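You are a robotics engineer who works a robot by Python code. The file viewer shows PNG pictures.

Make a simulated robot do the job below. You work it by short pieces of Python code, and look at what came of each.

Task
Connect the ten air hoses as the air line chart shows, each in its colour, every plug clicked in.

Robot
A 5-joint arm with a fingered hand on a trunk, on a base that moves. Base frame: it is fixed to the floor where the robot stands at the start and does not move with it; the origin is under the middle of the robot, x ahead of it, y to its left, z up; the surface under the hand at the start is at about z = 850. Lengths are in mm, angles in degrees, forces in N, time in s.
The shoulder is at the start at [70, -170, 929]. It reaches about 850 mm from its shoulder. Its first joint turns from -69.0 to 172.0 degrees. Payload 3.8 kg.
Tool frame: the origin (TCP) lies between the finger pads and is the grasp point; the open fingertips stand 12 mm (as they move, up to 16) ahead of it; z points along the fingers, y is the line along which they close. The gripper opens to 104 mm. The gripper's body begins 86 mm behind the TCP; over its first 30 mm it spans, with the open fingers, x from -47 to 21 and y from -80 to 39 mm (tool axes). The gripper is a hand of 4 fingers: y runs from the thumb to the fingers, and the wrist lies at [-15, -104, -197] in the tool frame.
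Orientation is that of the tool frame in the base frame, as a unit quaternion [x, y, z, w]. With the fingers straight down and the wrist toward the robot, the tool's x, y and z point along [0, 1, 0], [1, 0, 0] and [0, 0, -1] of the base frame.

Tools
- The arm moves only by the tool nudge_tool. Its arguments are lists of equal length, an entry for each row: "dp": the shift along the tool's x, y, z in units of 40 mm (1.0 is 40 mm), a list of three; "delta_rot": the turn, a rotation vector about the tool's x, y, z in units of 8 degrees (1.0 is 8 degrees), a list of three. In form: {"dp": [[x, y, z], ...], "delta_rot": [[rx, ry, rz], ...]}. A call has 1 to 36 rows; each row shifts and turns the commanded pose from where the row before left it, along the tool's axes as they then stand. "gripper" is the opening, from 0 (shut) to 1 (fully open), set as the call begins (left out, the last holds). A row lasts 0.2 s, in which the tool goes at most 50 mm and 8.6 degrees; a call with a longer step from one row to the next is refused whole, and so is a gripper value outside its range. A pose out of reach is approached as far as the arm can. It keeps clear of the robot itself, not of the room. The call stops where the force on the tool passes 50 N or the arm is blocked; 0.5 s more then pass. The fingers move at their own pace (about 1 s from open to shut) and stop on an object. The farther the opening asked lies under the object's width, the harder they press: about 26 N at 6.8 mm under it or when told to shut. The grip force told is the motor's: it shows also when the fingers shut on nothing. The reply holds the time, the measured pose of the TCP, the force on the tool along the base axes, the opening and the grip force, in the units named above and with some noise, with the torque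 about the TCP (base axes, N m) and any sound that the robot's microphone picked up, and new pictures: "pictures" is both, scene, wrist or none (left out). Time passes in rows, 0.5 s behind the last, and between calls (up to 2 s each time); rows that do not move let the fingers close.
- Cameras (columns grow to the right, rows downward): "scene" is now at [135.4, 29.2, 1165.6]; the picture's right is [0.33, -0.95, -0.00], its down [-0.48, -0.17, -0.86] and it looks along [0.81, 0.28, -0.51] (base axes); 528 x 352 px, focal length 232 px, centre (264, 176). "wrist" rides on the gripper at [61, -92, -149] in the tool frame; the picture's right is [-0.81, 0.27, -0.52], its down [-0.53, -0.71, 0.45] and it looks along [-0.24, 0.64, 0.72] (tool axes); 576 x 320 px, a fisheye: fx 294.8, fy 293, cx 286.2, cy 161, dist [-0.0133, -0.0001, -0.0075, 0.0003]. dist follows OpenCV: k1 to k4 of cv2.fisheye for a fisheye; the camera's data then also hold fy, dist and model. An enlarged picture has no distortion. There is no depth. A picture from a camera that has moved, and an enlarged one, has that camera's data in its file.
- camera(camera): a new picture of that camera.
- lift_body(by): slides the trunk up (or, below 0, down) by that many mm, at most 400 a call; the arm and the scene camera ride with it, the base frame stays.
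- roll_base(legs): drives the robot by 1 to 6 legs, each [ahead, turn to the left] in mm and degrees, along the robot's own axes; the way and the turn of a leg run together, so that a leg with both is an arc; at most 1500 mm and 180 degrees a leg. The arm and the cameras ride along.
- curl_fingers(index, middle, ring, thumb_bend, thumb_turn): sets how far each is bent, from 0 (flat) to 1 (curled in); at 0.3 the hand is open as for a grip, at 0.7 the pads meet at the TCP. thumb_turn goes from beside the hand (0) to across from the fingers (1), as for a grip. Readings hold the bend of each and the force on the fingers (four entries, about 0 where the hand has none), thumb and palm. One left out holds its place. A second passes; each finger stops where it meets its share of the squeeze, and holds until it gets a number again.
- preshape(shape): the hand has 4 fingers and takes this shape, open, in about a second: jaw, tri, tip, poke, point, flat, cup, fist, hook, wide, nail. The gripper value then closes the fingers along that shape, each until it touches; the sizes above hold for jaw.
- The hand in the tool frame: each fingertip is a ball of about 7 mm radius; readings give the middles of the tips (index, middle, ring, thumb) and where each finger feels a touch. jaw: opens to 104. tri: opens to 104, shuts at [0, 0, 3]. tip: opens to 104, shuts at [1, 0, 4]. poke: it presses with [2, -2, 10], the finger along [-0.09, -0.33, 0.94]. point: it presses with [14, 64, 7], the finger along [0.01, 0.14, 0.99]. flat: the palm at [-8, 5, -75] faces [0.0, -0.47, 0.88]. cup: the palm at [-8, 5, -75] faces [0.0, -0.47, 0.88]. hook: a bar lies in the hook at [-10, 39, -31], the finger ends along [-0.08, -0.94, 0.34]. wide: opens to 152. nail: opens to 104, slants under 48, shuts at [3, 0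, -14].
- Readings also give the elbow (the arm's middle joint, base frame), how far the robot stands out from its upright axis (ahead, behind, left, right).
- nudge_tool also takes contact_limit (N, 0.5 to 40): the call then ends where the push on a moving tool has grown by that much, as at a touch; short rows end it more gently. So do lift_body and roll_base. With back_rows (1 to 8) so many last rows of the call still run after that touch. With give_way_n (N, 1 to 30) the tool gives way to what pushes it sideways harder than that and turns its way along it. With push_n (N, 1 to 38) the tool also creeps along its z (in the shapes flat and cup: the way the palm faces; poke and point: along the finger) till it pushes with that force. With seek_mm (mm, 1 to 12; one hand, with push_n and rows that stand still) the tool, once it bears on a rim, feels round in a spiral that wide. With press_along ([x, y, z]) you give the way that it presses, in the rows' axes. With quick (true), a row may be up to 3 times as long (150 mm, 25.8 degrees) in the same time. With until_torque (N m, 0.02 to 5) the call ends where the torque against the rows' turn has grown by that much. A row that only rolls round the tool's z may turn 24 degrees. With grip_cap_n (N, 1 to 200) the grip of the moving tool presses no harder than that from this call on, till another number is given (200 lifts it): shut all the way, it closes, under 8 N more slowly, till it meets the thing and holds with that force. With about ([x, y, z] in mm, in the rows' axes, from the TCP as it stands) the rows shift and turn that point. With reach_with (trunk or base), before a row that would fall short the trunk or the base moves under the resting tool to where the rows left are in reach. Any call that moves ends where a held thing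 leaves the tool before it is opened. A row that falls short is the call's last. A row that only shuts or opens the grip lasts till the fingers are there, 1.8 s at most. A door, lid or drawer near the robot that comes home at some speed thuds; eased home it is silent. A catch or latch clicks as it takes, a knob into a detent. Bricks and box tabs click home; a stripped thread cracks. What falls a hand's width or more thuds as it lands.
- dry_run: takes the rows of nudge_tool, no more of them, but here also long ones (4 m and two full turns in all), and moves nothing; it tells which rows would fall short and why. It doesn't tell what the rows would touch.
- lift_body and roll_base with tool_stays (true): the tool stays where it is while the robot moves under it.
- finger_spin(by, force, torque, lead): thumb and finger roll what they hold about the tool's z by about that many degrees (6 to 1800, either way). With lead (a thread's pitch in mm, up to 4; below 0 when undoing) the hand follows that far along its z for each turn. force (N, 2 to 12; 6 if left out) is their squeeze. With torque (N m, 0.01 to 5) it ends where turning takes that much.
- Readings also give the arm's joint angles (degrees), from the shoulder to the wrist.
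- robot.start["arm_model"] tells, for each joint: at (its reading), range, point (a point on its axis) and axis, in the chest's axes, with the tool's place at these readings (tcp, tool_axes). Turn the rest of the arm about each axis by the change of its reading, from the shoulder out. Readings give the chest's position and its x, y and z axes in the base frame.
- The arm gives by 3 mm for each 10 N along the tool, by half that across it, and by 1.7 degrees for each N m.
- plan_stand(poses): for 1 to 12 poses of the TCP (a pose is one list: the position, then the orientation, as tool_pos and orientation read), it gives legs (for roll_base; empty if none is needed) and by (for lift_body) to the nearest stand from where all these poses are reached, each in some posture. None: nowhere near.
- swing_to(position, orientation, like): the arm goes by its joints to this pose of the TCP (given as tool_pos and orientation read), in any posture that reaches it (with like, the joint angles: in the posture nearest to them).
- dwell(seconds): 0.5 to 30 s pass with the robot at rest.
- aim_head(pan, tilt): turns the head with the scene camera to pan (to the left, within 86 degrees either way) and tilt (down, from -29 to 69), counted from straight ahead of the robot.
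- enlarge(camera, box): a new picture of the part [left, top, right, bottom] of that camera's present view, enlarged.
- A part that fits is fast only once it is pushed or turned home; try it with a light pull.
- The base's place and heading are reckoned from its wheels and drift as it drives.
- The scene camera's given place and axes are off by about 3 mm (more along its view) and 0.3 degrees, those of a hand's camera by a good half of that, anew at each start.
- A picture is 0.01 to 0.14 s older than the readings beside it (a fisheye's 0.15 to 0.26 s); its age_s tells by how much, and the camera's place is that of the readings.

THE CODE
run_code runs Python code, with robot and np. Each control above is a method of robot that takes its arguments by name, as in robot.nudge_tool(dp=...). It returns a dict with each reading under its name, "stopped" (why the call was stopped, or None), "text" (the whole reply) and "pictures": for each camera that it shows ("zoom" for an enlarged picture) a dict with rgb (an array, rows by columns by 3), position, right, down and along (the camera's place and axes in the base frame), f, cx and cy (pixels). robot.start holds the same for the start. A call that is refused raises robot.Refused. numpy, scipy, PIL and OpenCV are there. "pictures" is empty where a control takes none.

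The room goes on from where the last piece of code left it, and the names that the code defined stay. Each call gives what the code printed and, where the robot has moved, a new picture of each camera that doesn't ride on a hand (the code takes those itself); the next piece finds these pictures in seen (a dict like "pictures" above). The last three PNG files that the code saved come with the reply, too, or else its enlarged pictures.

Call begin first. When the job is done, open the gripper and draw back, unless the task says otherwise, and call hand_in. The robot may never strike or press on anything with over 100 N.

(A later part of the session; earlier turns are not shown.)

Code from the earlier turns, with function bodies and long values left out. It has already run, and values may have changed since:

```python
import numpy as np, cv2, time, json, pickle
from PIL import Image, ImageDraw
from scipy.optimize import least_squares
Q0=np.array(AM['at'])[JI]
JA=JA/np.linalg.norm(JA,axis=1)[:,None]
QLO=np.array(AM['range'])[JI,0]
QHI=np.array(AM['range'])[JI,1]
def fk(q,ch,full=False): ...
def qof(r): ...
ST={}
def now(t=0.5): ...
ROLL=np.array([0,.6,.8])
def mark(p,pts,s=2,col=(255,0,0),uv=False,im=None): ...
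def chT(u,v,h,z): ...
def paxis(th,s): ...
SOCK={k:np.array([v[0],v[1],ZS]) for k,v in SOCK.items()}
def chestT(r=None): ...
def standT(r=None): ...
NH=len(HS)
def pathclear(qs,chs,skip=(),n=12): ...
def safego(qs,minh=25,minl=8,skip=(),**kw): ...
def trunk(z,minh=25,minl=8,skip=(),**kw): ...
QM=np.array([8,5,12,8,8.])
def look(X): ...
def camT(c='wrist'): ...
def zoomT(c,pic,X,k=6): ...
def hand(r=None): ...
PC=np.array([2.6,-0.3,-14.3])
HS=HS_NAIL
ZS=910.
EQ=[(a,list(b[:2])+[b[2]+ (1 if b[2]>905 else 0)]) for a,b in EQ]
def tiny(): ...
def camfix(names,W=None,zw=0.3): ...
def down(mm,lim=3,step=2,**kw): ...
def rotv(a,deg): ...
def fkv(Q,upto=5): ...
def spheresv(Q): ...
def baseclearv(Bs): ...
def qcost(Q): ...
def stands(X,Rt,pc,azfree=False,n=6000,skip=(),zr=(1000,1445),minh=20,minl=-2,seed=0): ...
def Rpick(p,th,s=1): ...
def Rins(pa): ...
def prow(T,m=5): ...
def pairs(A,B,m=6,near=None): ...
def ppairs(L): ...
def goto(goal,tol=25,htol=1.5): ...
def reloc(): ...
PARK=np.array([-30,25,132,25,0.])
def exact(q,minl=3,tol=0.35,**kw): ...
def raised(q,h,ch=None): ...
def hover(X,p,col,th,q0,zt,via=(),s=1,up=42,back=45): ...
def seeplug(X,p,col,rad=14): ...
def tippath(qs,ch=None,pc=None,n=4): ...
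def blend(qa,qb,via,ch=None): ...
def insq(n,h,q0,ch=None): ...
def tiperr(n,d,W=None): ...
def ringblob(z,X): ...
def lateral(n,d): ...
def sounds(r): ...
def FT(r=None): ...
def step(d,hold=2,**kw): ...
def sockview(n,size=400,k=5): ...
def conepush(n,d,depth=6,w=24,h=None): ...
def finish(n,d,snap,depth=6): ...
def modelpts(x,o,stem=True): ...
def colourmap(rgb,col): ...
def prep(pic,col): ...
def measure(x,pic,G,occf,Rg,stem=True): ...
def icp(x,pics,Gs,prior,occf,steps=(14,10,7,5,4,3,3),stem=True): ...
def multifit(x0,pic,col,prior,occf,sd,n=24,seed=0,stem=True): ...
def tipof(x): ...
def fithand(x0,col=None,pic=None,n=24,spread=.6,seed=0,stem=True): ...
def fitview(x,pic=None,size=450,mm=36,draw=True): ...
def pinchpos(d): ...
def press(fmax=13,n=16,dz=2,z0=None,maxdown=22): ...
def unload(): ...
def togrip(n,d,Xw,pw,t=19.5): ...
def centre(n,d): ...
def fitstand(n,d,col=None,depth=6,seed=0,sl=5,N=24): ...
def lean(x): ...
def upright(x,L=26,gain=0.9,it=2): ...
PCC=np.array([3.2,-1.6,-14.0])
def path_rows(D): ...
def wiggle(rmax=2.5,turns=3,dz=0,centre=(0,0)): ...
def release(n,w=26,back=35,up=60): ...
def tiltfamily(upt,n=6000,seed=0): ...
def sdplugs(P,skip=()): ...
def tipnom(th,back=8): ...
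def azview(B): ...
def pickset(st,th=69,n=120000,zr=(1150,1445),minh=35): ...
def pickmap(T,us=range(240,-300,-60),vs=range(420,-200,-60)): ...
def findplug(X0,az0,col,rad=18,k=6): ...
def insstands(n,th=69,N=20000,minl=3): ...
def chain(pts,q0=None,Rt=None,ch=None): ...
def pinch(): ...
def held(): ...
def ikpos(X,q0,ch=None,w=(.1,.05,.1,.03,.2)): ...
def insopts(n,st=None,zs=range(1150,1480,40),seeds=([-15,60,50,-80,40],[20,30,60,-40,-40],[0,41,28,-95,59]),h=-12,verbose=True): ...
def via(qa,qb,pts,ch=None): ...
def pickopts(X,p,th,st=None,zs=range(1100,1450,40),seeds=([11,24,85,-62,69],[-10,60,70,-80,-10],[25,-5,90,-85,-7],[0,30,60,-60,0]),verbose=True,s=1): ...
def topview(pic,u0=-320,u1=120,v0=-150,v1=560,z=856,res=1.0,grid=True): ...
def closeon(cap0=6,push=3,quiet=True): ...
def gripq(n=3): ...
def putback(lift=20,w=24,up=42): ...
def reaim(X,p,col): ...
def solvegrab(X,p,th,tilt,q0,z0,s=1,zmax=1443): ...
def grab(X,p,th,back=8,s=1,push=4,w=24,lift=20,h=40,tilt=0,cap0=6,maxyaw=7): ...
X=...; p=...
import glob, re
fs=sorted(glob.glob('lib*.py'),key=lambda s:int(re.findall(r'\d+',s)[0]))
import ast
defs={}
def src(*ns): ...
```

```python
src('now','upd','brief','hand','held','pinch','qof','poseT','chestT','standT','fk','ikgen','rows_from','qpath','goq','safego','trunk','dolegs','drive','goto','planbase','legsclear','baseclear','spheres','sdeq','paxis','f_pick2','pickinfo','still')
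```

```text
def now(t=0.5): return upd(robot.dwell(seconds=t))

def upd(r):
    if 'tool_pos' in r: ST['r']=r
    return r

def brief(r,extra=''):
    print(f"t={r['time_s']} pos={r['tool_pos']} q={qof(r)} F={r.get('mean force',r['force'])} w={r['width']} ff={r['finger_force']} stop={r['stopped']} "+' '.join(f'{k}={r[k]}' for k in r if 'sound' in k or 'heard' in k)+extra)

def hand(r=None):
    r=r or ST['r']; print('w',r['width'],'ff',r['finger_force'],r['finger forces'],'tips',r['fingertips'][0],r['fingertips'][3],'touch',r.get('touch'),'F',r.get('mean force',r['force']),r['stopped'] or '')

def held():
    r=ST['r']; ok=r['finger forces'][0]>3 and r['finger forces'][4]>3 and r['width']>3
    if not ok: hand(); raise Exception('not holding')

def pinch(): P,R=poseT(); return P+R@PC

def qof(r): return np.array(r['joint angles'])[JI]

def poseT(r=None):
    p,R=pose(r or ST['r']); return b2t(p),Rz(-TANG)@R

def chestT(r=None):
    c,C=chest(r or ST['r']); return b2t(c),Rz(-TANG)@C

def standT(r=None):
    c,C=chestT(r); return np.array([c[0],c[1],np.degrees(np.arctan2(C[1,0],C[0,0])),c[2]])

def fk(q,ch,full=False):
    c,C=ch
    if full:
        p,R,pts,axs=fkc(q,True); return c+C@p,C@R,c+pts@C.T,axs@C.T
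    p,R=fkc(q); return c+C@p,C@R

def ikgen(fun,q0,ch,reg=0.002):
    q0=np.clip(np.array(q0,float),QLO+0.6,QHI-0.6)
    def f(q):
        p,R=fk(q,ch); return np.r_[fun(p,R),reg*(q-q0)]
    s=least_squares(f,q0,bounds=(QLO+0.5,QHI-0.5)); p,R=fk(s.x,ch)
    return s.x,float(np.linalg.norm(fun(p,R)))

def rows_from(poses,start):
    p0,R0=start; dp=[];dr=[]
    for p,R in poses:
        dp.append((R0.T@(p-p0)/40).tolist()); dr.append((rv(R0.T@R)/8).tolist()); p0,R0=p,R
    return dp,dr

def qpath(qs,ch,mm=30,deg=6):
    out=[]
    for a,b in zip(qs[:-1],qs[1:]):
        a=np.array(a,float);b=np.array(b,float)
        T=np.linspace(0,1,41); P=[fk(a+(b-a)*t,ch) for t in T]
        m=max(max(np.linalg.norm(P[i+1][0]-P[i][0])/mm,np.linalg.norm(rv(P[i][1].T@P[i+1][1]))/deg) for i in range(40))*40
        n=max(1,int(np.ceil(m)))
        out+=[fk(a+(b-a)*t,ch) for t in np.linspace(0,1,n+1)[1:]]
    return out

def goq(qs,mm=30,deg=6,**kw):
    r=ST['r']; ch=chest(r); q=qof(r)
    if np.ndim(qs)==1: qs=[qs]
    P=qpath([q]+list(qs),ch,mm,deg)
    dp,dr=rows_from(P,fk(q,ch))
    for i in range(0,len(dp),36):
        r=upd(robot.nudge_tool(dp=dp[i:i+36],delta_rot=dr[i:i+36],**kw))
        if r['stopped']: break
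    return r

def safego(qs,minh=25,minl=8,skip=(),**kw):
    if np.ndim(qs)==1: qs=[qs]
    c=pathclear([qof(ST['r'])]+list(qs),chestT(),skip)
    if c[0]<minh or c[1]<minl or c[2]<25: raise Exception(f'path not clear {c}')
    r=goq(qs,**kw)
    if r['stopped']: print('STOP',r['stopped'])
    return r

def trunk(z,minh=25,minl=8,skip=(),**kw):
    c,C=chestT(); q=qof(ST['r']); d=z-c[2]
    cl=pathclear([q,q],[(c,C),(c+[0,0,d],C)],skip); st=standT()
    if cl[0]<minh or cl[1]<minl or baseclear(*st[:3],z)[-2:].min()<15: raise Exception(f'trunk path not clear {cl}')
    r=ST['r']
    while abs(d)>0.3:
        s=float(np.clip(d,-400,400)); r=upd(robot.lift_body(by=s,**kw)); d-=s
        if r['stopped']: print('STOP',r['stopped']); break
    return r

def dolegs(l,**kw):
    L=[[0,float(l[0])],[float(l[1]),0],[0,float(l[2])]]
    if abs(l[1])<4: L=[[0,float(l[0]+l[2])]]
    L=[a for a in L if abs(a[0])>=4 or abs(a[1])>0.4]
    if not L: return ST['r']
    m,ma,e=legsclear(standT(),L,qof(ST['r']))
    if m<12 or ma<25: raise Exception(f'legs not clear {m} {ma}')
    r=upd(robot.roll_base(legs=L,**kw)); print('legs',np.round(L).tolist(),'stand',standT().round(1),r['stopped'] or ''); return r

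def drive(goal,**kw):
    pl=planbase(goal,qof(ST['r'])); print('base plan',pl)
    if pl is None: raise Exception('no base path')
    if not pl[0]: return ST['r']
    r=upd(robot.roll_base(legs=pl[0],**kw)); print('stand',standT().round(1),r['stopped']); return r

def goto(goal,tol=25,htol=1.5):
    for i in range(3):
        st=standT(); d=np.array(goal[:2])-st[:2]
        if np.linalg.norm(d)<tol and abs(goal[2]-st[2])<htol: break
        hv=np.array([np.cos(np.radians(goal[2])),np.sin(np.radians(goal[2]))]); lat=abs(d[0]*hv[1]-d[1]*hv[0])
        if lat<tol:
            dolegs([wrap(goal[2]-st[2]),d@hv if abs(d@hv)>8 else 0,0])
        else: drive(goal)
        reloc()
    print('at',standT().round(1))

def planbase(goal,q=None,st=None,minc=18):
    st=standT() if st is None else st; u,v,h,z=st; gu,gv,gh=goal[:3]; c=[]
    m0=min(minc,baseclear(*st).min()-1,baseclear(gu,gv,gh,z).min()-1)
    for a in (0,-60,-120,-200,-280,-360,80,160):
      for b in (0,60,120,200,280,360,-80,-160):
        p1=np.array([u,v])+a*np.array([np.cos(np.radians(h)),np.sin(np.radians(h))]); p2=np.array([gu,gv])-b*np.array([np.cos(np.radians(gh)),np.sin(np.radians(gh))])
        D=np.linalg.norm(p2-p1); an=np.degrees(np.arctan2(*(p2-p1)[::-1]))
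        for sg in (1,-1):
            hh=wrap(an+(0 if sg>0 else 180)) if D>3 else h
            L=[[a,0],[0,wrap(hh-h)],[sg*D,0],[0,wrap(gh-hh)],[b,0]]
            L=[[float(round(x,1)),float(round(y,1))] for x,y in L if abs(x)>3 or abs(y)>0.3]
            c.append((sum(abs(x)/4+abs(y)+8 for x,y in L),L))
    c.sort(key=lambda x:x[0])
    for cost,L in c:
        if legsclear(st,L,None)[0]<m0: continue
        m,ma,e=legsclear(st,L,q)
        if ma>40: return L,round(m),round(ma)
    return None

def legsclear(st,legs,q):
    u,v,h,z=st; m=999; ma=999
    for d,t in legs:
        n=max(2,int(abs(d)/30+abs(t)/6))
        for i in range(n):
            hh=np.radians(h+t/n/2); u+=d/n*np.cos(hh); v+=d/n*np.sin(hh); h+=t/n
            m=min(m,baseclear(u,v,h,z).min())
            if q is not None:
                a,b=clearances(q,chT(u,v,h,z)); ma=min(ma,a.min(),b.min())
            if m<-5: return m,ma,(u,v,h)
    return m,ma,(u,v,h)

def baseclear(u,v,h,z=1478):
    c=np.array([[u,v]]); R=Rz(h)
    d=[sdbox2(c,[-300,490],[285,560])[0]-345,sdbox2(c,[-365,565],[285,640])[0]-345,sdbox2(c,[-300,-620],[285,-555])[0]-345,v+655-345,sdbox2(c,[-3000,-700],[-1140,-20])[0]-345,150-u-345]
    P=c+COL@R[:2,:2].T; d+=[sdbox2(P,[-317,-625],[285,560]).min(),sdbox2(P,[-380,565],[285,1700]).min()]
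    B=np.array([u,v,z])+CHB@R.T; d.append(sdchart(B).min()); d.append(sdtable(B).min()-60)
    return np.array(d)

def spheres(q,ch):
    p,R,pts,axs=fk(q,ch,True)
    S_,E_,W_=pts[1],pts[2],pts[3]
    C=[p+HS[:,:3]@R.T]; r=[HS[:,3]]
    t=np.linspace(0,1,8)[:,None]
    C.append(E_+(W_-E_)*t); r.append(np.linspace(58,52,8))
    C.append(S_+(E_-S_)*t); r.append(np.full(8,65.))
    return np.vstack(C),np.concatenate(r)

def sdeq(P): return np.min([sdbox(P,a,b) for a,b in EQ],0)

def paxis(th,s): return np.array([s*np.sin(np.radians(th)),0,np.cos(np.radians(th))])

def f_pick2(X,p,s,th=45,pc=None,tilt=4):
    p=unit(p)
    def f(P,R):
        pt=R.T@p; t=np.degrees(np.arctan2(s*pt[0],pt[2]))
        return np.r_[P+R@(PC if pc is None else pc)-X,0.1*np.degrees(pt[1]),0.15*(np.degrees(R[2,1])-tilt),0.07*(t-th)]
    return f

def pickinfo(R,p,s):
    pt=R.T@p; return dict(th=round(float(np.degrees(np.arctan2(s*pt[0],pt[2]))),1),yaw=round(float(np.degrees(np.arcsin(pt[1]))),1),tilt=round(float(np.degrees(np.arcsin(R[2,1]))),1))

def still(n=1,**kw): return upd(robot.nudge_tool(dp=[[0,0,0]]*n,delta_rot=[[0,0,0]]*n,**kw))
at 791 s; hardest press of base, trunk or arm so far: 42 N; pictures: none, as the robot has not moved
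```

```python
src('toolcam','fixw','cam','camT','zoomT','look','fithand','fitview','fitstand','tipof','x_from','plugframe','camfix','ringobs','tiperr','lateral','ringblob','sockview','topview')
```

```text
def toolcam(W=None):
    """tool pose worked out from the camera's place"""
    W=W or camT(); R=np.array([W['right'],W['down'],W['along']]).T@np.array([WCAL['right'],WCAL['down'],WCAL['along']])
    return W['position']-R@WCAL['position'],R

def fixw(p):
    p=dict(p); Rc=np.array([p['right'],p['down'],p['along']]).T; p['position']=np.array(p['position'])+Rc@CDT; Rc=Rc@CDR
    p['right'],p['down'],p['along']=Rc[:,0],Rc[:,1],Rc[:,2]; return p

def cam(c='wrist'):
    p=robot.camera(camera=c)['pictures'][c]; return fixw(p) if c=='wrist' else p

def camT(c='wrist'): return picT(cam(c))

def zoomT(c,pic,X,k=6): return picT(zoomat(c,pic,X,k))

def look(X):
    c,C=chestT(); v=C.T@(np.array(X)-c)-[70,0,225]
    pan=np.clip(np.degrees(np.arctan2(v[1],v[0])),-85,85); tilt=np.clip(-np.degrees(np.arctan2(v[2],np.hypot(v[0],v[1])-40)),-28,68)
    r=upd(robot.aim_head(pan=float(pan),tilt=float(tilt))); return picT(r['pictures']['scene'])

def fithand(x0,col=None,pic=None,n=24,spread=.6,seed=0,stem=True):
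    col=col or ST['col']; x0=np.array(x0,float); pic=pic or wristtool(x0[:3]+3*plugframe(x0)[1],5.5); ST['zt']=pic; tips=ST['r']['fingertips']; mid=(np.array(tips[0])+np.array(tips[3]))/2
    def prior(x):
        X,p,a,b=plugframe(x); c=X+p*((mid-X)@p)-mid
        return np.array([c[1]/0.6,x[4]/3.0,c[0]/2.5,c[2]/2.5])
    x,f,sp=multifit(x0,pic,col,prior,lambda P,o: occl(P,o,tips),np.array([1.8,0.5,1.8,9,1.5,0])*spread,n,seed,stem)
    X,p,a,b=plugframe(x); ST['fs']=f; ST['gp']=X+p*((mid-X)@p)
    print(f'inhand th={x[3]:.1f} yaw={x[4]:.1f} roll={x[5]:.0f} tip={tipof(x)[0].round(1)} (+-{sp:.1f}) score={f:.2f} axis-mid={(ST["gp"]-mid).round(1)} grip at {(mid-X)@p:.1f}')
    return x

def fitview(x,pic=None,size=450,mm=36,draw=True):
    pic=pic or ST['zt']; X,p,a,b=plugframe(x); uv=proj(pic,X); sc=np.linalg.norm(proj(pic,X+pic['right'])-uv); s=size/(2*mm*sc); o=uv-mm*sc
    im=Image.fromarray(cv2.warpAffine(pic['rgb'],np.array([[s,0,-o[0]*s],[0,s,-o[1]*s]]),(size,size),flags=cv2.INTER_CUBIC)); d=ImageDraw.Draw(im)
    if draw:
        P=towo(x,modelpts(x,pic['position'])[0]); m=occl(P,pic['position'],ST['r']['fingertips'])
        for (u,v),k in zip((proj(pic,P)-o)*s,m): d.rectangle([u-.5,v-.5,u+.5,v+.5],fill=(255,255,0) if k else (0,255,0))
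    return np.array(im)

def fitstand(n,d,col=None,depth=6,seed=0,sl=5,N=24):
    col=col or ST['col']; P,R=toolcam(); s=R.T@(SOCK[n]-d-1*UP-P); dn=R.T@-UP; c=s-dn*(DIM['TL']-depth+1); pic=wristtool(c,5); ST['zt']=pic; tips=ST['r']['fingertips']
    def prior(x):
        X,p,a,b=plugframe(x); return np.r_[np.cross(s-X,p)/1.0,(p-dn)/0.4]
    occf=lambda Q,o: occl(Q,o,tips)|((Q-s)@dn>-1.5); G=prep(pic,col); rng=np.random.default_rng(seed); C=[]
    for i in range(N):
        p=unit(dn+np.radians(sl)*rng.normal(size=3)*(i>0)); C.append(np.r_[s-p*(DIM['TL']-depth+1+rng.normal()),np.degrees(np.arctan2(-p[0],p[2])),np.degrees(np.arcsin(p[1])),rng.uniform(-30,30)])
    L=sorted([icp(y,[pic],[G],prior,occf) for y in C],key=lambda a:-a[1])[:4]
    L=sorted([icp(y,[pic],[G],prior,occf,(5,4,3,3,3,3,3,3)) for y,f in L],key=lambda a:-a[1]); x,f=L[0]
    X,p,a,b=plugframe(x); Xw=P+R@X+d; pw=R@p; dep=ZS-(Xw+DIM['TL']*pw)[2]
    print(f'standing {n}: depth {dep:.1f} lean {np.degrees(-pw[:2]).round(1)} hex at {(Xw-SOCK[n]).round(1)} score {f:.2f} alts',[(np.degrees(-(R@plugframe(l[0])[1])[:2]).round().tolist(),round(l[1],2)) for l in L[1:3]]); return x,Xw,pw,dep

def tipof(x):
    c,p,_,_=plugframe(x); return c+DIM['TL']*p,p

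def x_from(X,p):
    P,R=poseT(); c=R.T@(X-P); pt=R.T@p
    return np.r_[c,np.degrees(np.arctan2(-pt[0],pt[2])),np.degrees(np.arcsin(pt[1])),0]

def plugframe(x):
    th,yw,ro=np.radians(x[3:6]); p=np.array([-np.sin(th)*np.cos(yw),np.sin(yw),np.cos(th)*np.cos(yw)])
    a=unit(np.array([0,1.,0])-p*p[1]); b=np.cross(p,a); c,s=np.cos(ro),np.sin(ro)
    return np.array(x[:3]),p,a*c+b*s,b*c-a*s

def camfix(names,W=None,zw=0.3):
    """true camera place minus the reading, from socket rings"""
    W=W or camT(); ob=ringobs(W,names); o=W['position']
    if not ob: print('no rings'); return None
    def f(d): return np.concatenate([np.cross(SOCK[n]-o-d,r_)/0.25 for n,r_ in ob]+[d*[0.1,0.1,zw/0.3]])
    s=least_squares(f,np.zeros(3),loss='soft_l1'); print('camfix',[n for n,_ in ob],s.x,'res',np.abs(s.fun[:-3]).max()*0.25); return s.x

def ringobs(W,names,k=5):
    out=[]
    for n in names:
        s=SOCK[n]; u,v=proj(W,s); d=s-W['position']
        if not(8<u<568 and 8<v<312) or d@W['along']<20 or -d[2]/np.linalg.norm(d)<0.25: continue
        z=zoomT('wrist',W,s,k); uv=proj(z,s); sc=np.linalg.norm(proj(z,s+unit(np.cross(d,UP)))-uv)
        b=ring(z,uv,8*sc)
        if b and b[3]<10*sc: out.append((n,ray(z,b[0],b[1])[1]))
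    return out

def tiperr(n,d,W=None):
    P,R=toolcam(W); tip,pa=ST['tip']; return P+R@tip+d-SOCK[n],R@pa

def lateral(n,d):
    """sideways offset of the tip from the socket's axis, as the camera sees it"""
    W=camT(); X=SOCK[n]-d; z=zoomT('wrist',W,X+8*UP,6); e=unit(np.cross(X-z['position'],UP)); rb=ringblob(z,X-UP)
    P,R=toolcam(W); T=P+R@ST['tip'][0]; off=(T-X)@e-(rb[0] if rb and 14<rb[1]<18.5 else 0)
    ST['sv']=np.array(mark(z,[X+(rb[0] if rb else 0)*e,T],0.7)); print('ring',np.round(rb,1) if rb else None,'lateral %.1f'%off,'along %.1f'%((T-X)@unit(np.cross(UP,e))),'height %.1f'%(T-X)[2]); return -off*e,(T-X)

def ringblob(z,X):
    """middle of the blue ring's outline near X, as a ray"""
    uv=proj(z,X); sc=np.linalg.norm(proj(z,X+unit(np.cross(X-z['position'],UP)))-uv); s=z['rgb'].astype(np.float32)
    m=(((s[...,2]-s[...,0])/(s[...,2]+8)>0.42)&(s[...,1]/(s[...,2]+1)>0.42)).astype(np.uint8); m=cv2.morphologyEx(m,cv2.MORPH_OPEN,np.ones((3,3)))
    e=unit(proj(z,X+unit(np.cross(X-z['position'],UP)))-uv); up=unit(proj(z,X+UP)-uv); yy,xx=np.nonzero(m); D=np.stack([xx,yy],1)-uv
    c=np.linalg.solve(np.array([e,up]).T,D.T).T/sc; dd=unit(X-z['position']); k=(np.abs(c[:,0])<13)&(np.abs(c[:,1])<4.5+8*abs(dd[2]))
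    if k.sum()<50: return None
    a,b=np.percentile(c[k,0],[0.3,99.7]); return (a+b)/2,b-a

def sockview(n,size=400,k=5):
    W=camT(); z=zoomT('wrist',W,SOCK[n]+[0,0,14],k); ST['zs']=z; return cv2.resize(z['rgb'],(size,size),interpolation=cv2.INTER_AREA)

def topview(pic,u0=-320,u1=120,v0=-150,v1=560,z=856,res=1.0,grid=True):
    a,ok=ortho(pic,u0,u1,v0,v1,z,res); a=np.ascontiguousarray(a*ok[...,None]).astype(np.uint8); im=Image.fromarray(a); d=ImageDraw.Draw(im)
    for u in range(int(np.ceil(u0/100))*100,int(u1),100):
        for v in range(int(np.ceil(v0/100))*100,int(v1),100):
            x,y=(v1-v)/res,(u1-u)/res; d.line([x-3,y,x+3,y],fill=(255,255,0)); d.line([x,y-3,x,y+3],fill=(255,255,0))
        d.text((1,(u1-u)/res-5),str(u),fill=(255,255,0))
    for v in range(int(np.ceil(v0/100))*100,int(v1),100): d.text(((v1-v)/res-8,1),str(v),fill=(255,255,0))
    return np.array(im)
at 791 s; hardest press of base, trunk or arm so far: 42 N; pictures: none, as the robot has not moved
```

```python
src('tippath','blend','via','chain','ikpos') if 'ikpos' in defs else src('tippath','blend','via','chain')
src('FT','sounds','pinchpos','lean','icp','qcost','mark','loc')
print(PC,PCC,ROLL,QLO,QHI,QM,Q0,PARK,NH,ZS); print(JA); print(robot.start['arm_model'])
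```

```text
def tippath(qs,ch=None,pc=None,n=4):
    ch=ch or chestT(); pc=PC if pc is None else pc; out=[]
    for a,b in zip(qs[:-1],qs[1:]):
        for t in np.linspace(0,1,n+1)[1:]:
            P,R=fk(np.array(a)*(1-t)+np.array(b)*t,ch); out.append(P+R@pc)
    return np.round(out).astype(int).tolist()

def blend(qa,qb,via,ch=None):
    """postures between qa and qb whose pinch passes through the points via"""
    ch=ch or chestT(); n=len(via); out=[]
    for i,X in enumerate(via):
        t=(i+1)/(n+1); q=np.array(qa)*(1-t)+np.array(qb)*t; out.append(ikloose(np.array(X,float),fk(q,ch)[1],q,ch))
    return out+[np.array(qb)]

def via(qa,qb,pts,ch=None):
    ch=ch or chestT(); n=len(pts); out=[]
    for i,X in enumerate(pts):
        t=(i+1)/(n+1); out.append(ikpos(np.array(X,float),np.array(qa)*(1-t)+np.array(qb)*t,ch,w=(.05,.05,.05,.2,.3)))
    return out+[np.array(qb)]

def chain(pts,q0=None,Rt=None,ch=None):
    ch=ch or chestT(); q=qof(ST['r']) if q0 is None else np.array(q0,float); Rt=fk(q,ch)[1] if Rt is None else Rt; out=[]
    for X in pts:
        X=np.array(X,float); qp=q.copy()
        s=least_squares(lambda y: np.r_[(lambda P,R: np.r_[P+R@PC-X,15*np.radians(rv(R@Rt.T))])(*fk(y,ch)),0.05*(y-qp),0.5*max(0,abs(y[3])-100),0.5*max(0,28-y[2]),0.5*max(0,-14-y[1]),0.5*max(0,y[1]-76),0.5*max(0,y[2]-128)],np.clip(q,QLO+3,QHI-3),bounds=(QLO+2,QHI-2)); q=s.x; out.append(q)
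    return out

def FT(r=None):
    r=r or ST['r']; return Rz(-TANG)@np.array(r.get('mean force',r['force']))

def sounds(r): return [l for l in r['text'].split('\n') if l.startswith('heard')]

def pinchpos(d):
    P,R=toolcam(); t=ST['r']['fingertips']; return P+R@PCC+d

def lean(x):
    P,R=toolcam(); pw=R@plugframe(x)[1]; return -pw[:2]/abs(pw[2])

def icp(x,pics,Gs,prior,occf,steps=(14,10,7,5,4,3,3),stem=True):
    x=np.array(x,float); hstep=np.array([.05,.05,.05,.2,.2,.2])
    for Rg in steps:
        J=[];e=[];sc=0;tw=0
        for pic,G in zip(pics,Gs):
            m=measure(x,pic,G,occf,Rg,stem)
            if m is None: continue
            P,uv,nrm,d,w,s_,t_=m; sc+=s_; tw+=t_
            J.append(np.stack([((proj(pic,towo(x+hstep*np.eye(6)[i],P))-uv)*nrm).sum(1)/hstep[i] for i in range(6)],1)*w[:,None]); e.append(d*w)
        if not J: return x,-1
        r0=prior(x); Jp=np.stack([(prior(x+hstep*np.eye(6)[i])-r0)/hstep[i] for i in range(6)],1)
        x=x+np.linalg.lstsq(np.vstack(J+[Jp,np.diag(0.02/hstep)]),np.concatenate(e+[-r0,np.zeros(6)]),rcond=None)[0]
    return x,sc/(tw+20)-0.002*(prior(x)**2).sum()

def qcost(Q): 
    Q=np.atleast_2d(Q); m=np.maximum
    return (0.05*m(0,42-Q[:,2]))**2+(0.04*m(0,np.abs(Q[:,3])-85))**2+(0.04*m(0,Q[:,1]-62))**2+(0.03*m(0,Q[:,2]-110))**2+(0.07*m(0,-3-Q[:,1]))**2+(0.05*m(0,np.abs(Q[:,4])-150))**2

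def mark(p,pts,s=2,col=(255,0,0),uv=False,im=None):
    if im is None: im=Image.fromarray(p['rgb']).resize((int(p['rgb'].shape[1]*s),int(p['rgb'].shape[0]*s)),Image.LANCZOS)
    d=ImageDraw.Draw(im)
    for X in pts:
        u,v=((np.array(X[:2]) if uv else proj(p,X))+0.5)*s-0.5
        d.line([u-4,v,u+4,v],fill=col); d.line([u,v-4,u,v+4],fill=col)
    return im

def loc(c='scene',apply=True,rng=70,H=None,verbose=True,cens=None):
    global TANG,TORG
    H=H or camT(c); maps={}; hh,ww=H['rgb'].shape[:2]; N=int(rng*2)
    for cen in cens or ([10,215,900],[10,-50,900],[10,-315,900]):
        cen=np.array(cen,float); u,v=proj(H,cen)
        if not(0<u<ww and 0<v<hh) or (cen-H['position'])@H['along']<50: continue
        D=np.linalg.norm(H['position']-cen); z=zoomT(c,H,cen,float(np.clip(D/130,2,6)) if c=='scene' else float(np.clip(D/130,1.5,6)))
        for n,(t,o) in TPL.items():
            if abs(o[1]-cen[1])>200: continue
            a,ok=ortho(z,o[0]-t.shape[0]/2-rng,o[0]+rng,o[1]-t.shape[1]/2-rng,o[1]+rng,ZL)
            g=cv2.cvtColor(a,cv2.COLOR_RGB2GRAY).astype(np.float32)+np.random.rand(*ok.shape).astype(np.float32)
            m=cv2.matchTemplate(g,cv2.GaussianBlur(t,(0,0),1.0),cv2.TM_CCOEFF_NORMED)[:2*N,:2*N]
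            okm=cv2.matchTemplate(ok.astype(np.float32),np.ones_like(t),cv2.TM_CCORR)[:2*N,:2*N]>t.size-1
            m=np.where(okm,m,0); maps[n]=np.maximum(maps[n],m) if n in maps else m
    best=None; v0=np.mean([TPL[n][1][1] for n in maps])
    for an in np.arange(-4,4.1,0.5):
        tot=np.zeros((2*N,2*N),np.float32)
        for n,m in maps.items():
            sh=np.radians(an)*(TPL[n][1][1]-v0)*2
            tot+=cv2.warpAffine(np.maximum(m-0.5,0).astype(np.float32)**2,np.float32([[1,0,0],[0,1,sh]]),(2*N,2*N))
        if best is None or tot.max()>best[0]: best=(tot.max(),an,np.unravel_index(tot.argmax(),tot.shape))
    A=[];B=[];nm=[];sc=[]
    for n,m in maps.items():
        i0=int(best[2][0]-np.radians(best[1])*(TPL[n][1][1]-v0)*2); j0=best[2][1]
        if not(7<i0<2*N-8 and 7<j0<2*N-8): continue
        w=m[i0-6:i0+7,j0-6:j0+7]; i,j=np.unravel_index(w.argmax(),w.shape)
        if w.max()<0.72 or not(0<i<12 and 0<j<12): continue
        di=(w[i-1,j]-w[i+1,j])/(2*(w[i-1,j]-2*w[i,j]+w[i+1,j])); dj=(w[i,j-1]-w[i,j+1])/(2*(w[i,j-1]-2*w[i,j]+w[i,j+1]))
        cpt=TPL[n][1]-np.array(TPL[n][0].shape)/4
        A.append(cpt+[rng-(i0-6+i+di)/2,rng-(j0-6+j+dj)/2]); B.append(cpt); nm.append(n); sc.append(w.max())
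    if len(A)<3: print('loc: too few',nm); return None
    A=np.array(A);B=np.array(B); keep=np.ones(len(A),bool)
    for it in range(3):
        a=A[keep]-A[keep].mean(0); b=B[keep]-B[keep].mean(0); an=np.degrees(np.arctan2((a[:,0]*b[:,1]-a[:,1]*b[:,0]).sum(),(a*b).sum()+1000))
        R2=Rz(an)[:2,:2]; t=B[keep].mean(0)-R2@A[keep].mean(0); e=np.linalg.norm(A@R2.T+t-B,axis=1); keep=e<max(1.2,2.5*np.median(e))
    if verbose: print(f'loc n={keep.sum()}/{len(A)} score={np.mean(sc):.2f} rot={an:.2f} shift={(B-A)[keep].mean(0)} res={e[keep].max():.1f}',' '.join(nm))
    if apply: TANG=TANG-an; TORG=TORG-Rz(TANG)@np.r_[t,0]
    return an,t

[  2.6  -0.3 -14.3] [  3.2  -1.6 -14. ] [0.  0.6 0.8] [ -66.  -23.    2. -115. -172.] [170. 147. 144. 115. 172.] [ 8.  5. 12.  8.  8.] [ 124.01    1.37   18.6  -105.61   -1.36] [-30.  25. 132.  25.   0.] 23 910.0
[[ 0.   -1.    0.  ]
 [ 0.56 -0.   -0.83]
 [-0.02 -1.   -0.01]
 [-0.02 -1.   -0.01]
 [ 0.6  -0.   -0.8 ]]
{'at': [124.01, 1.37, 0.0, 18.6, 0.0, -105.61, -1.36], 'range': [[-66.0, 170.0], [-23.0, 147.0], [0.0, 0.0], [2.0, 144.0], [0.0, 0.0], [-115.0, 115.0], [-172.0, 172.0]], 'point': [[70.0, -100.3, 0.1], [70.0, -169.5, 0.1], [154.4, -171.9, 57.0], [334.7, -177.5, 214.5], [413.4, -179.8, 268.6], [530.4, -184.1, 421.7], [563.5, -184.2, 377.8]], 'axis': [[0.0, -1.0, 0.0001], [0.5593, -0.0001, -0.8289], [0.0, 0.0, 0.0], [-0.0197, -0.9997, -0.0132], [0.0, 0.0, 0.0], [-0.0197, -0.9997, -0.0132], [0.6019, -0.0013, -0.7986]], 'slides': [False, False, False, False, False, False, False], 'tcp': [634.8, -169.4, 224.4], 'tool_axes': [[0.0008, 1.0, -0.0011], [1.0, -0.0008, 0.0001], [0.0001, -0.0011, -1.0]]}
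at 791 s; hardest press of base, trunk or arm so far: 42 N; pictures: none, as the robot has not moved
```

```python
tiny(); now()
o=pickopts(X,p,88)
X,p=hover(X,p,'b',88,o[0][2],o[0][1])
x0=grab(X,p,88); hand()
x=fithand(x0)
Image.fromarray(np.hstack([cv2.resize(ST['pv'],(450,450)),fitview(x)])).save('a.png')
```

```text
cost 0.46 z 1300 [  7.  38.  87. -95.  91.] hard 274 {'th': 88.7, 'yaw': -0.3, 'tilt': 0.6}
cost 1.14 z 1340 [  6.  36.  82. -87.  92.] hard 286 {'th': 87.0, 'yaw': 0.5, 'tilt': -1.3}
pick q [  7.  38.  87. -95.  91.] {'th': 88.7, 'yaw': -0.3, 'tilt': 0.6}
plug [-171.07  441.18  856.1 ] az 71.3 score 173 off [1.7  0.88 0.05]
grab [87.8, -0.1, -0.0] down [-0.7 -1.5  2. ] (0.9, 0.0) on table (2.5, 14.1, 26.4) lifted (0.8, 14.4, 26.0)
w 7.5 ff 26.0 [21.5, 0.0, 0.0, 0.0, 21.2, 0.0] tips [3.6, 9.8, -14.1] [3.1, -12.8, -16.1] touch [[3.4, 6.7, -14.7], None, None, [3.1, -8.2, -14.1]] F [-0.39, 0.16, 0.1] 
inhand th=-87.8 yaw=-3.7 roll=-19 tip=[ 36.9  -3.7 -13.7] (+-0.0) score=0.36 axis-mid=[-0.  -0.1  0.1] grip at -8.8
at 808 s; hardest press of base, trunk or arm so far: 42 N; pictures: scene, t.png, a.png
```

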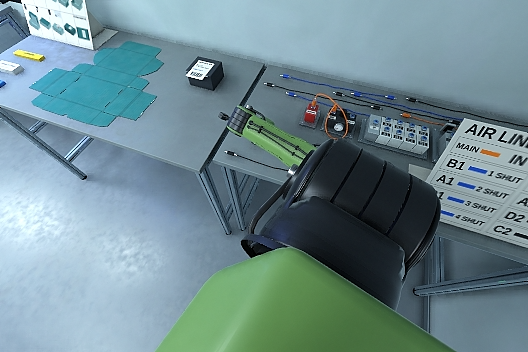

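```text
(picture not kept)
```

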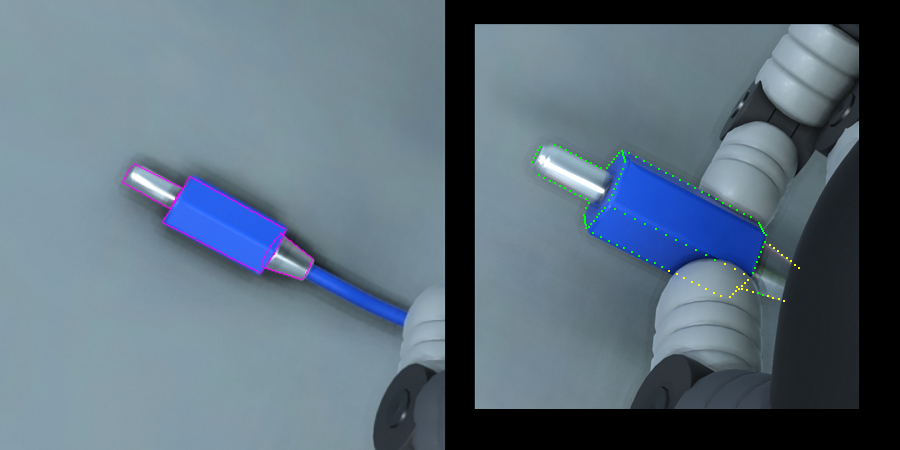

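```python
tiny()
for i in range(3): now(2); print(gripq(2))
x=fithand(x); ST['tip']=tipof(x); tip88=ST['tip']
for n in ('P','OUT','C1'):
    print(n,'88'); insopts(n,h=-4 if n!='C1' else -12)
ST['tip']=(tipnom(66),paxis(66,1))
for n in ('P','C1'):
    print(n,'66'); insopts(n,h=-4 if n!='C1' else -12)
ST['tip']=tip88
print(EQ); print(HS.round())
print(standT(),qof(ST['r']),pinch())
```

```text
(0.7, 13.6, 26.4)
(0.8, 13.9, 25.9)
(0.6, 13.6, 25.9)
inhand th=-87.8 yaw=0.3 roll=-21 tip=[ 37.6  -1.4 -13.5] (+-0.0) score=0.38 axis-mid=[-0.  -0.2  0.4] grip at -9.1
P 88
cost 0.81 z 1230 [-25.  70.  59. -92.  32.] hard 164 low 12 az -51
cost 3.24 z 1190 [-15.  72.  53. -98.  25.] hard 168 low 2 az -61
cost 16.54 z 1150 [ -10.   74.   50. -101.   19.] hard 170 low -15 az -67
OUT 88
cost 5.00 z 1190 [-25.  76.  74. -98.  30.] hard 163 low -4 az -41
cost 5.74 z 1150 [ -16.   76.   69. -103.   22.] hard 165 low -4 az -50
cost 10.48 z 1230 [-45.  80.  81. -88.  47.] hard 172 low -11 az -25
C1 88
cost 1.71 z 1270 [-24.  63.  38. -80.  36.] hard 127 low 8 az -62
cost 4.05 z 1230 [-14.  66.  29. -84.  29.] hard 133 low 3 az -72
cost 6.26 z 1190 [ -8.  69.  24. -87.  23.] hard 134 low 1 az -78
P 66
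cost 0.00 z 1350 [-14.  60.  47. -72.  42.] hard 198 low 34 az -48
cost 0.07 z 1310 [ -2.  62.  37. -80.  36.] hard 215 low 24 az -61
cost 0.37 z 1270 [  5.  65.  34. -86.  33.] hard 210 low 21 az -68
C1 66
cost 1.99 z 1350 [ -4.  59.  14. -58.  41.] hard 129 low 26 az -64
cost 2.93 z 1310 [  4.  62.   8. -63.  36.] hard 133 low 16 az -71
cost 3.33 z 1150 [ 16.  77.   7. -83.  24.] hard 138 low 15 az -89
[([-32, 252, 850], [32, 308, 900]), ([-32, 110, 850], [32, 222, 900]), ([-2, 149, 850], [26, 179, 919]), ([-32, -149, 850], [76, 64, 900]), ([-28, -435, 850], [66, -200, 900]), ([60, -435, 850], [122, -200, 899])]
[[   3.   16.  -14.    7.]
 [   2.  -17.  -15.    8.]
 [   2.   32.  -20.    8.]
 [   2.   42.  -40.    8.]
 [   3.   33.  -56.   10.]
 [   5.   32.  -79.   11.]
 [   2.  -38.  -24.   10.]
 [   2.  -41.  -40.   10.]
 [   2.  -42.  -56.   12.]
 [   4.  -34.  -80.   18.]
 [   2.  -22.  -98.   19.]
 [ -10.   35.  -26.    8.]
 [ -10.    6.  -28.    8.]
 [ -29.   23.  -35.    8.]
 [ -27.   -5.  -40.    8.]
 [ -31.   25.  -60.   10.]
 [ -32.   20.  -85.   14.]
 [ -30.   -5. -105.   18.]
 [   0.   10. -100.   17.]
 [ -15.  -38. -116.   35.]
 [ -15.  -71. -153.   42.]
 [  63.  -99. -157.   21.]
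 [  35.  -85. -155.   10.]]
[-772.34  144.7    76.52 1343.9 ] [  4.5  37.3  85.1 -90.2  92.7] [-174.57  431.44  874.48]
at 817 s; hardest press of base, trunk or arm so far: 42 N; pictures: scene, t.png
```

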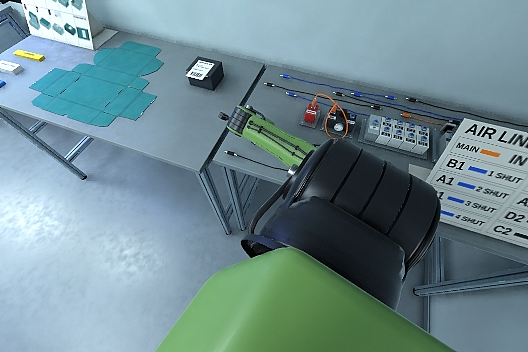

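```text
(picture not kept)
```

```python
tiny()
st=standT(); ch=chT(*st[:3],1470)
qs=chain([(-180,440,1100),(-180,440,1200),(-175,440,1300),(-170,440,1390)],ch=ch)
for q in qs:
    P,R=fk(q,ch); print(q.round(),(P+R@PC).round(),'x',R[:,0].round(2),'z',R[:,2].round(2))
print(pathclear([qof(ST['r'])]+qs,ch))
```

```text
[   3.   44.  103. -102.   93.] [-180.  440. 1100.] x [0.26 0.96 0.1 ] z [ 0.14  0.07 -0.99]
[  -1.   55.  119. -106.   98.] [-180.  440. 1200.] x [0.12 0.97 0.22] z [ 0.33  0.17 -0.93]
[   0.   67.  128. -110.   99.] [-175.  440. 1300.] x [0.01 0.96 0.26] z [ 0.51  0.22 -0.83]
[   8.   74.  131. -113.   91.] [-169.  441. 1390.] x [-0.07  0.97  0.22] z [ 0.63  0.21 -0.75]
(np.float64(279.5), np.float64(143.0), np.float64(280.5))
at 817 s; hardest press of base, trunk or arm so far: 42 N; pictures: t.png
```

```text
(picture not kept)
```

```python
tiny()
trunk(1470,minl=0); held()
def walk(pts,q0=None,ch=None,w=(.1,.05,.1,.05,.3)):
    q=qof(ST['r']) if q0 is None else np.array(q0,float); out=[]
    for X_ in pts: q=ikpos(np.array(X_,float),q,ch,w); out.append(q)
    return out
def showq(qs,ch=None):
    ch=ch or chestT()
    for q in qs:
        P,R=fk(q,ch); print(q.round(),(P+R@PC).round(),'x',R[:,0].round(2),'z',R[:,2].round(2))
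qs=walk([(-175,440,1100),(-172,445,1200),(-168,450,1300),(-165,455,1385)]); showq(qs)
safego(qs,mm=22); held(); now(1.5); print(gripq(1),pinch())
H=look([-165,440,1050]); save=None
Image.fromarray(H['rgb']).resize((1056,704)).save('a.png')
```

```text
[   5.   43.  100. -103.   93.] [-175.  440. 1100.] x [0.29 0.95 0.08] z [ 0.12  0.05 -0.99]
[  -1.   55.  117. -103.   92.] [-172.  445. 1200.] x [0.06 0.99 0.16] z [ 0.33  0.13 -0.93]
[  -3.   70.  127. -103.   92.] [-168.  450. 1300.] x [-0.14  0.98  0.12] z [ 0.53  0.18 -0.83]
[   0.   80.  130. -103.   84.] [-165.  457. 1385.] x [-0.25  0.97 -0.02] z [ 0.68  0.16 -0.72]
(0.1, 13.9, 25.7) [-164.33  458.63 1383.67]
at 827 s; hardest press of base, trunk or arm so far: 42 N; pictures: scene, t.png, a.png
```

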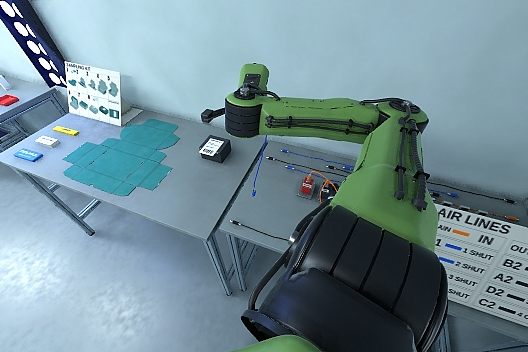

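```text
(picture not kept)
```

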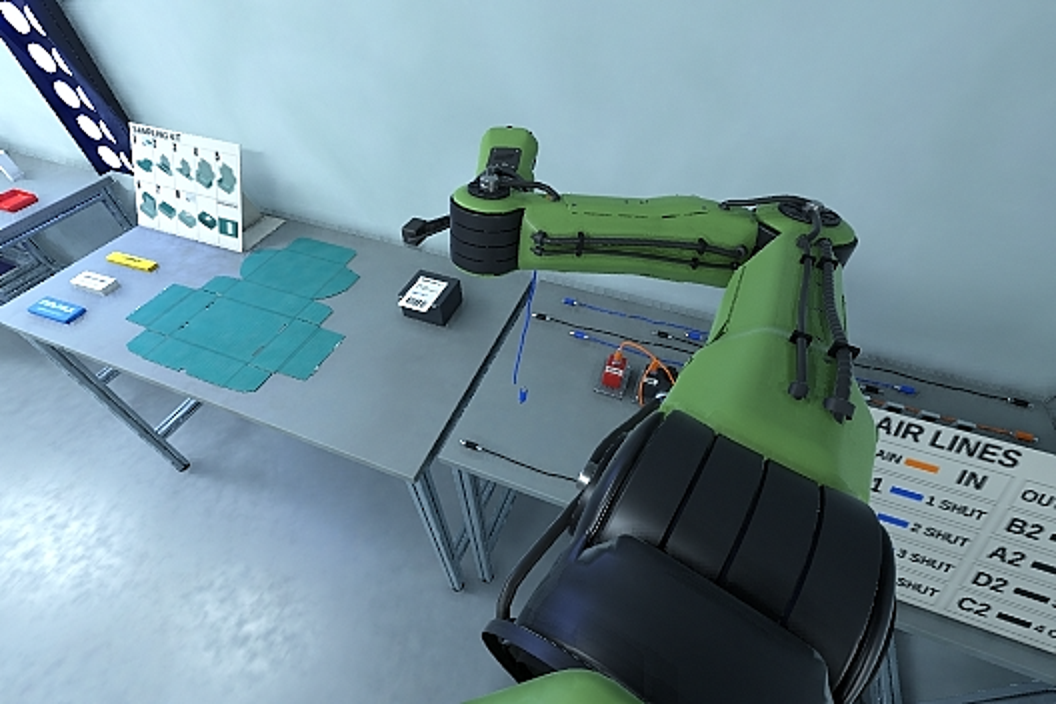

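```python
tiny()
x=fithand(x); ST['tip']=tipof(x)
o=insopts('P',h=-4,zs=range(1200,1290,15))
qP,zP=o[0][2],o[0][1]
ch=chT(*standT()[:3],1385)
qs=via(qof(ST['r']),qP,[(-180,360,1250),(-185,250,1190),(-165,140,1140),(-90,70,1110)],ch); showq(qs,ch)
print(tippath([qof(ST['r'])]+qs,ch,n=2)); print(pathclear([qof(ST['r'])]+qs,ch))
```

```text
inhand th=-91.2 yaw=0.7 roll=29 tip=[ 38.5  -0.9 -15.4] (+-0.1) score=0.45 axis-mid=[ 0.  -0.4  0.3] grip at -9.0
cost 0.29 z 1245 [-42.  74.  70. -88.  43.] hard 160 low 9 az -37
cost 0.68 z 1230 [-32.  72.  64. -92.  35.] hard 159 low 9 az -46
cost 1.53 z 1215 [-26.  72.  60. -95.  30.] hard 160 low 7 az -52
[ -14.   80.  133. -103.  -16.] [-171.  390. 1235.] x [-0.14 -0.45 -0.88] z [ 0.94 -0.33  0.02]
[ -37.   80.  128. -103.  -32.] [-162.  298. 1130.] x [-0.15 -0.9  -0.41] z [ 0.95 -0.25  0.2 ]
[ -58.   80.  115. -103.  -25.] [-132.  161. 1076.] x [-0.3  -0.95 -0.13] z [ 0.88 -0.32  0.36]
[ -58.   77.   96. -103.   -7.] [ -73.   72. 1092.] x [-0.44 -0.8  -0.41] z [ 0.59 -0.6   0.54]
[-42.  74.  70. -88.  43.] [  23.   42. 1082.] x [-0.01 -0.02 -1.  ] z [ 0.27 -0.96  0.02]
[[-169, 420, 1252], [-171, 390, 1235], [-165, 349, 1178], [-162, 298, 1130], [-146, 233, 1095], [-132, 161, 1076], [-100, 118, 1082], [-73, 72, 1092], [-24, 58, 1086], [23, 42, 1082]]
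(np.float64(165.5), np.float64(121.0), np.float64(155.7))
at 829 s; hardest press of base, trunk or arm so far: 42 N; pictures: t.png
```

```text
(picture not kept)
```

```python
tiny()
def ikroll(X,q0,ch=None):
    ch=ch or chestT(); q0=np.array(q0,float); lo=np.array([-60,-14,25,-106,-165]); hi=np.array([150,82,134,106,165.])
    s=least_squares(lambda y: np.r_[(lambda P,R:P+R@PC-X)(*fk(y,ch)),np.array([.2,.2,.2,.4,3])*(y-q0)],np.clip(q0,lo+.1,hi-.1),bounds=(lo,hi)); return s.x
def via2(qa,qb,pts,ch=None):
    n=len(pts); return [ikroll(np.array(X_,float),np.array(qa)+(np.array(qb)-qa)*(i+1)/(n+1),ch) for i,X_ in enumerate(pts)]+[np.array(qb)]
qP,zP=o[1][2],o[1][1]
qs=via2(qof(ST['r']),qP,[(-168,445,1290),(-172,360,1225),(-172,250,1170),(-140,140,1140),(-70,70,1150)]); showq(qs)
print(tippath([qof(ST['r'])]+qs,n=2)); print(pathclear([qof(ST['r'])]+qs,chestT()))
```

```text
[  -6.   72.  127. -100.   76.] [-168.  445. 1290.] x [-0.28  0.94 -0.18] z [ 0.58  0.01 -0.82]
[ -24.   77.  128. -106.   68.] [-172.  360. 1225.] x [-0.25  0.75 -0.61] z [ 0.61 -0.37 -0.7 ]
[ -46.   82.  125. -106.   59.] [-169.  255. 1161.] x [-0.29  0.29 -0.91] z [ 0.64 -0.65 -0.41]
[ -60.   81.  114. -106.   51.] [-139.  141. 1138.] x [-0.24 -0.08 -0.97] z [ 0.59 -0.81 -0.07]
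[ -45.   71.   89. -106.   43.] [ -69.   70. 1149.] x [-0.07 -0.07 -1.  ] z [ 0.25 -0.97  0.05]
[-32.  72.  64. -92.  35.] [  22.   42. 1185.] x [-0.01 -0.02 -1.  ] z [ 0.12 -0.99  0.02]
[[-165, 453, 1338], [-168, 445, 1290], [-169, 404, 1253], [-172, 360, 1225], [-170, 309, 1188], [-169, 255, 1161], [-153, 199, 1145], [-139, 141, 1138], [-95, 110, 1147], [-69, 70, 1149], [-19, 61, 1165], [22, 42, 1185]]
(np.float64(171.4), np.float64(188.0), np.float64(228.0))
at 829 s; hardest press of base, trunk or arm so far: 42 N; pictures: t.png
```

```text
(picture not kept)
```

```python
tiny()
safego(qs,mm=20,deg=4); held(); now(1)
trunk(zP+74); held(); now(); print(gripq(1),pinch())
x=fithand(x); ST['tip']=tipof(x)
W=camT(); H=look([-150,250,860])
Image.fromarray(np.vstack([cv2.resize(W['rgb'],(1056,587)),cv2.resize(H['rgb'],(1056,704))])).save('a.png')
```

```text
(0.0, 13.5, 25.9) [  21.75   41.2  1014.58]
inhand th=-87.7 yaw=-3.1 roll=-22 tip=[ 37.2  -4.1 -13.5] (+-0.0) score=0.39 axis-mid=[ 0.   0.1 -0.5] grip at -8.9
at 847 s; hardest press of base, trunk or arm so far: 42 N; pictures: scene, t.png, a.png
```

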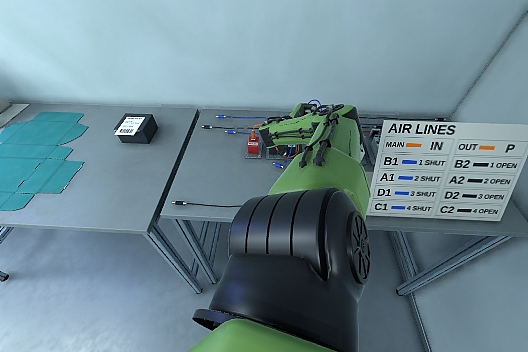

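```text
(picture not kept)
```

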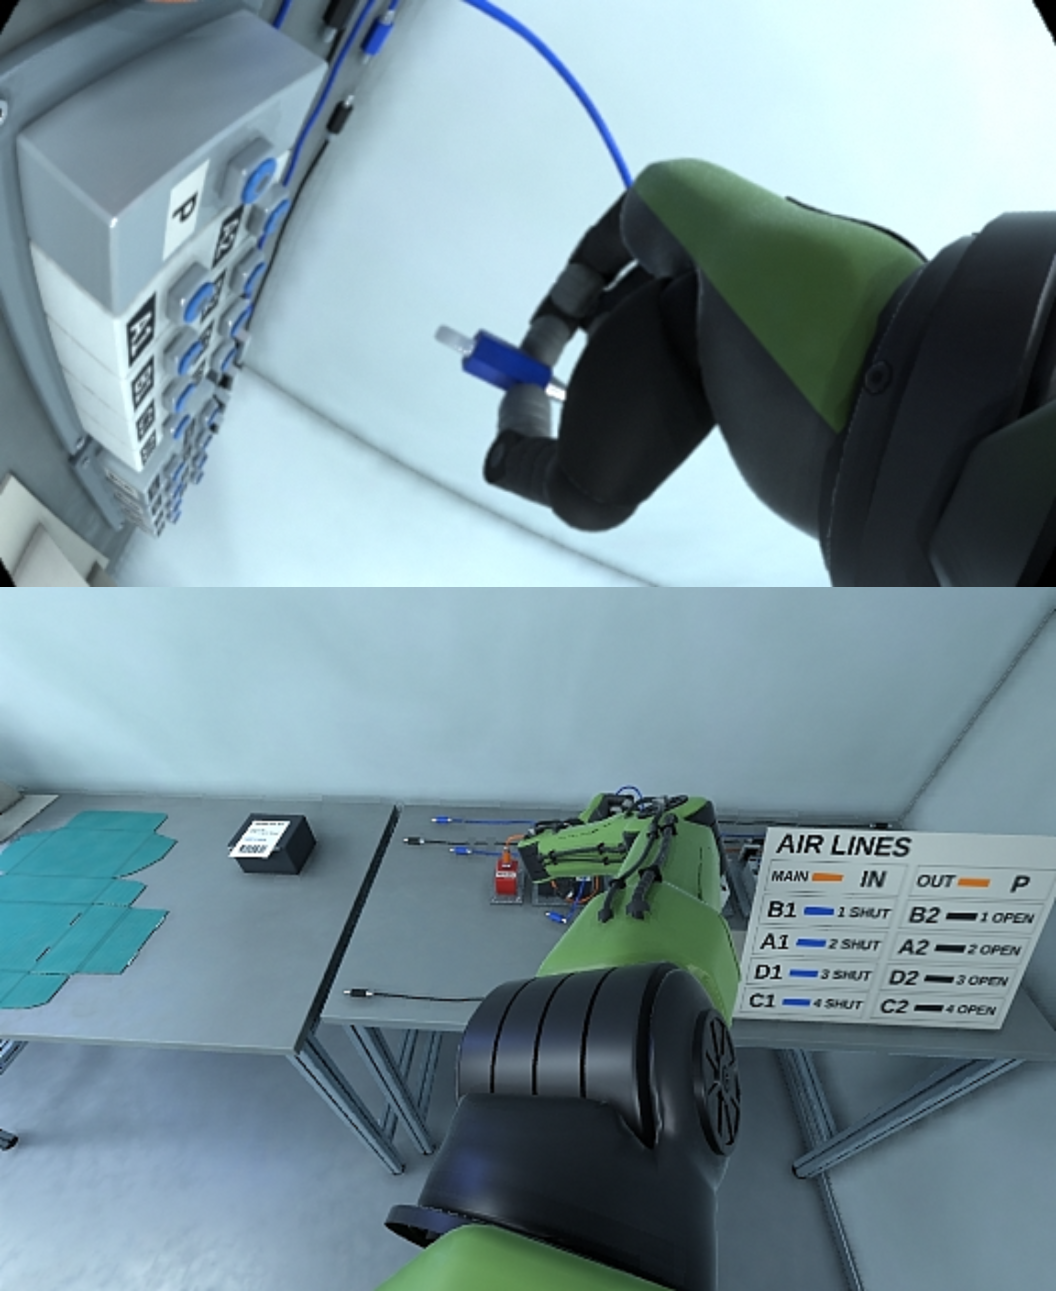

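```python
tiny()
H=camT('scene'); z=zoomT('scene',H,[-60,170,880],4)
print(z['rgb'].shape)
Image.fromarray(np.hstack([cv2.resize(z['rgb'],(900,600)),])).save('a.png')
Xt,pt,sc=findplug([-80,190],110,'b',rad=45)
```

```text
(352, 528, 3)
Traceback (most recent call last):
  File "code128", line 5, in <module>
    Xt,pt,sc=findplug([-80,190],110,'b',rad=45)
             ~~~~~~~~^^^^^^^^^^^^^^^^^^^^^^^^^^
ValueError: operands could not be broadcast together with shapes (2,) (3,)
at 847 s; hardest press of base, trunk or arm so far: 42 N; pictures: t.png, a.png
```

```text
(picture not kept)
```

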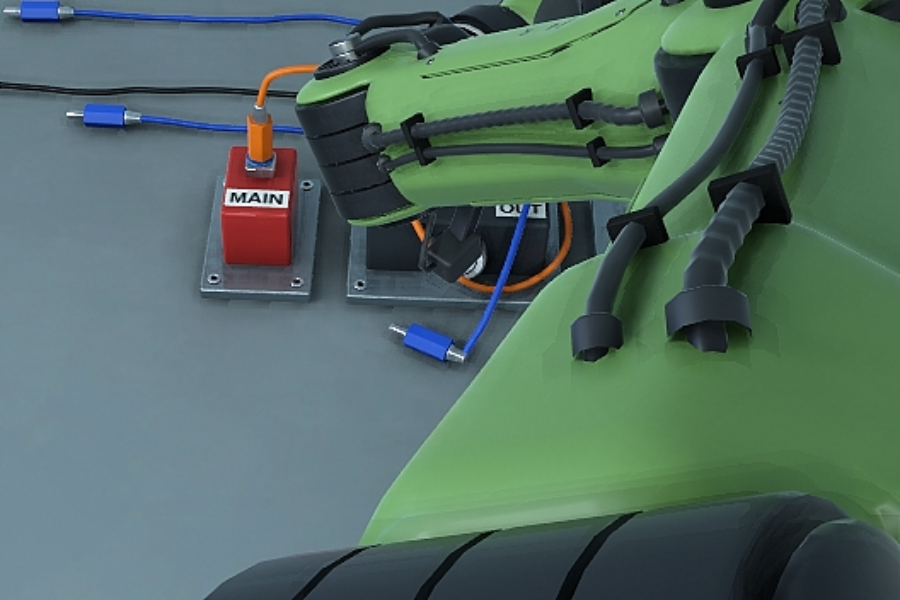

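```python
tiny()
trunk(standT()[3]+45); now()
x=fithand(x,n=30); fv=fitview(x); ST['tip']=tipof(x)
d=camfix(['P','A1','A2','B1','B2']); e,ax=tiperr('P',d); print(e,ax)
W=camT(); z=zoomT('wrist',W,SOCK['A1']+[20,10,0],2.5)
Image.fromarray(np.hstack([fv,cv2.resize(np.array(mark(z,[SOCK[n]-d for n in ('P','A1','A2','B1','B2')],1)),(450,450))])).save('a.png')
```

```text
inhand th=-87.5 yaw=-3.2 roll=-22 tip=[ 37.1  -4.2 -13.4] (+-0.0) score=0.39 axis-mid=[ 0.   0.  -0.5] grip at -8.8
camfix ['P', 'A1', 'A2', 'B1', 'B2'] [ 0.24 -4.11 -1.7 ] res 0.2662563060351033
[ -1.93  -6.78 113.31] [-0.06 -0.07 -1.  ]
at 848 s; hardest press of base, trunk or arm so far: 42 N; pictures: scene, t.png, a.png
```

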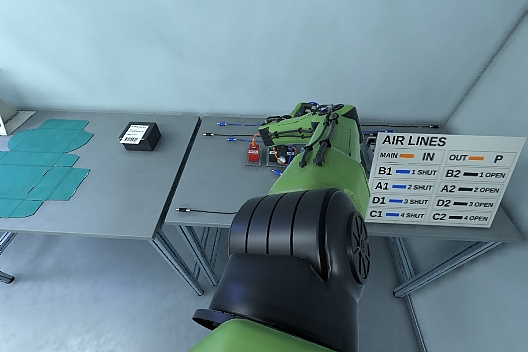

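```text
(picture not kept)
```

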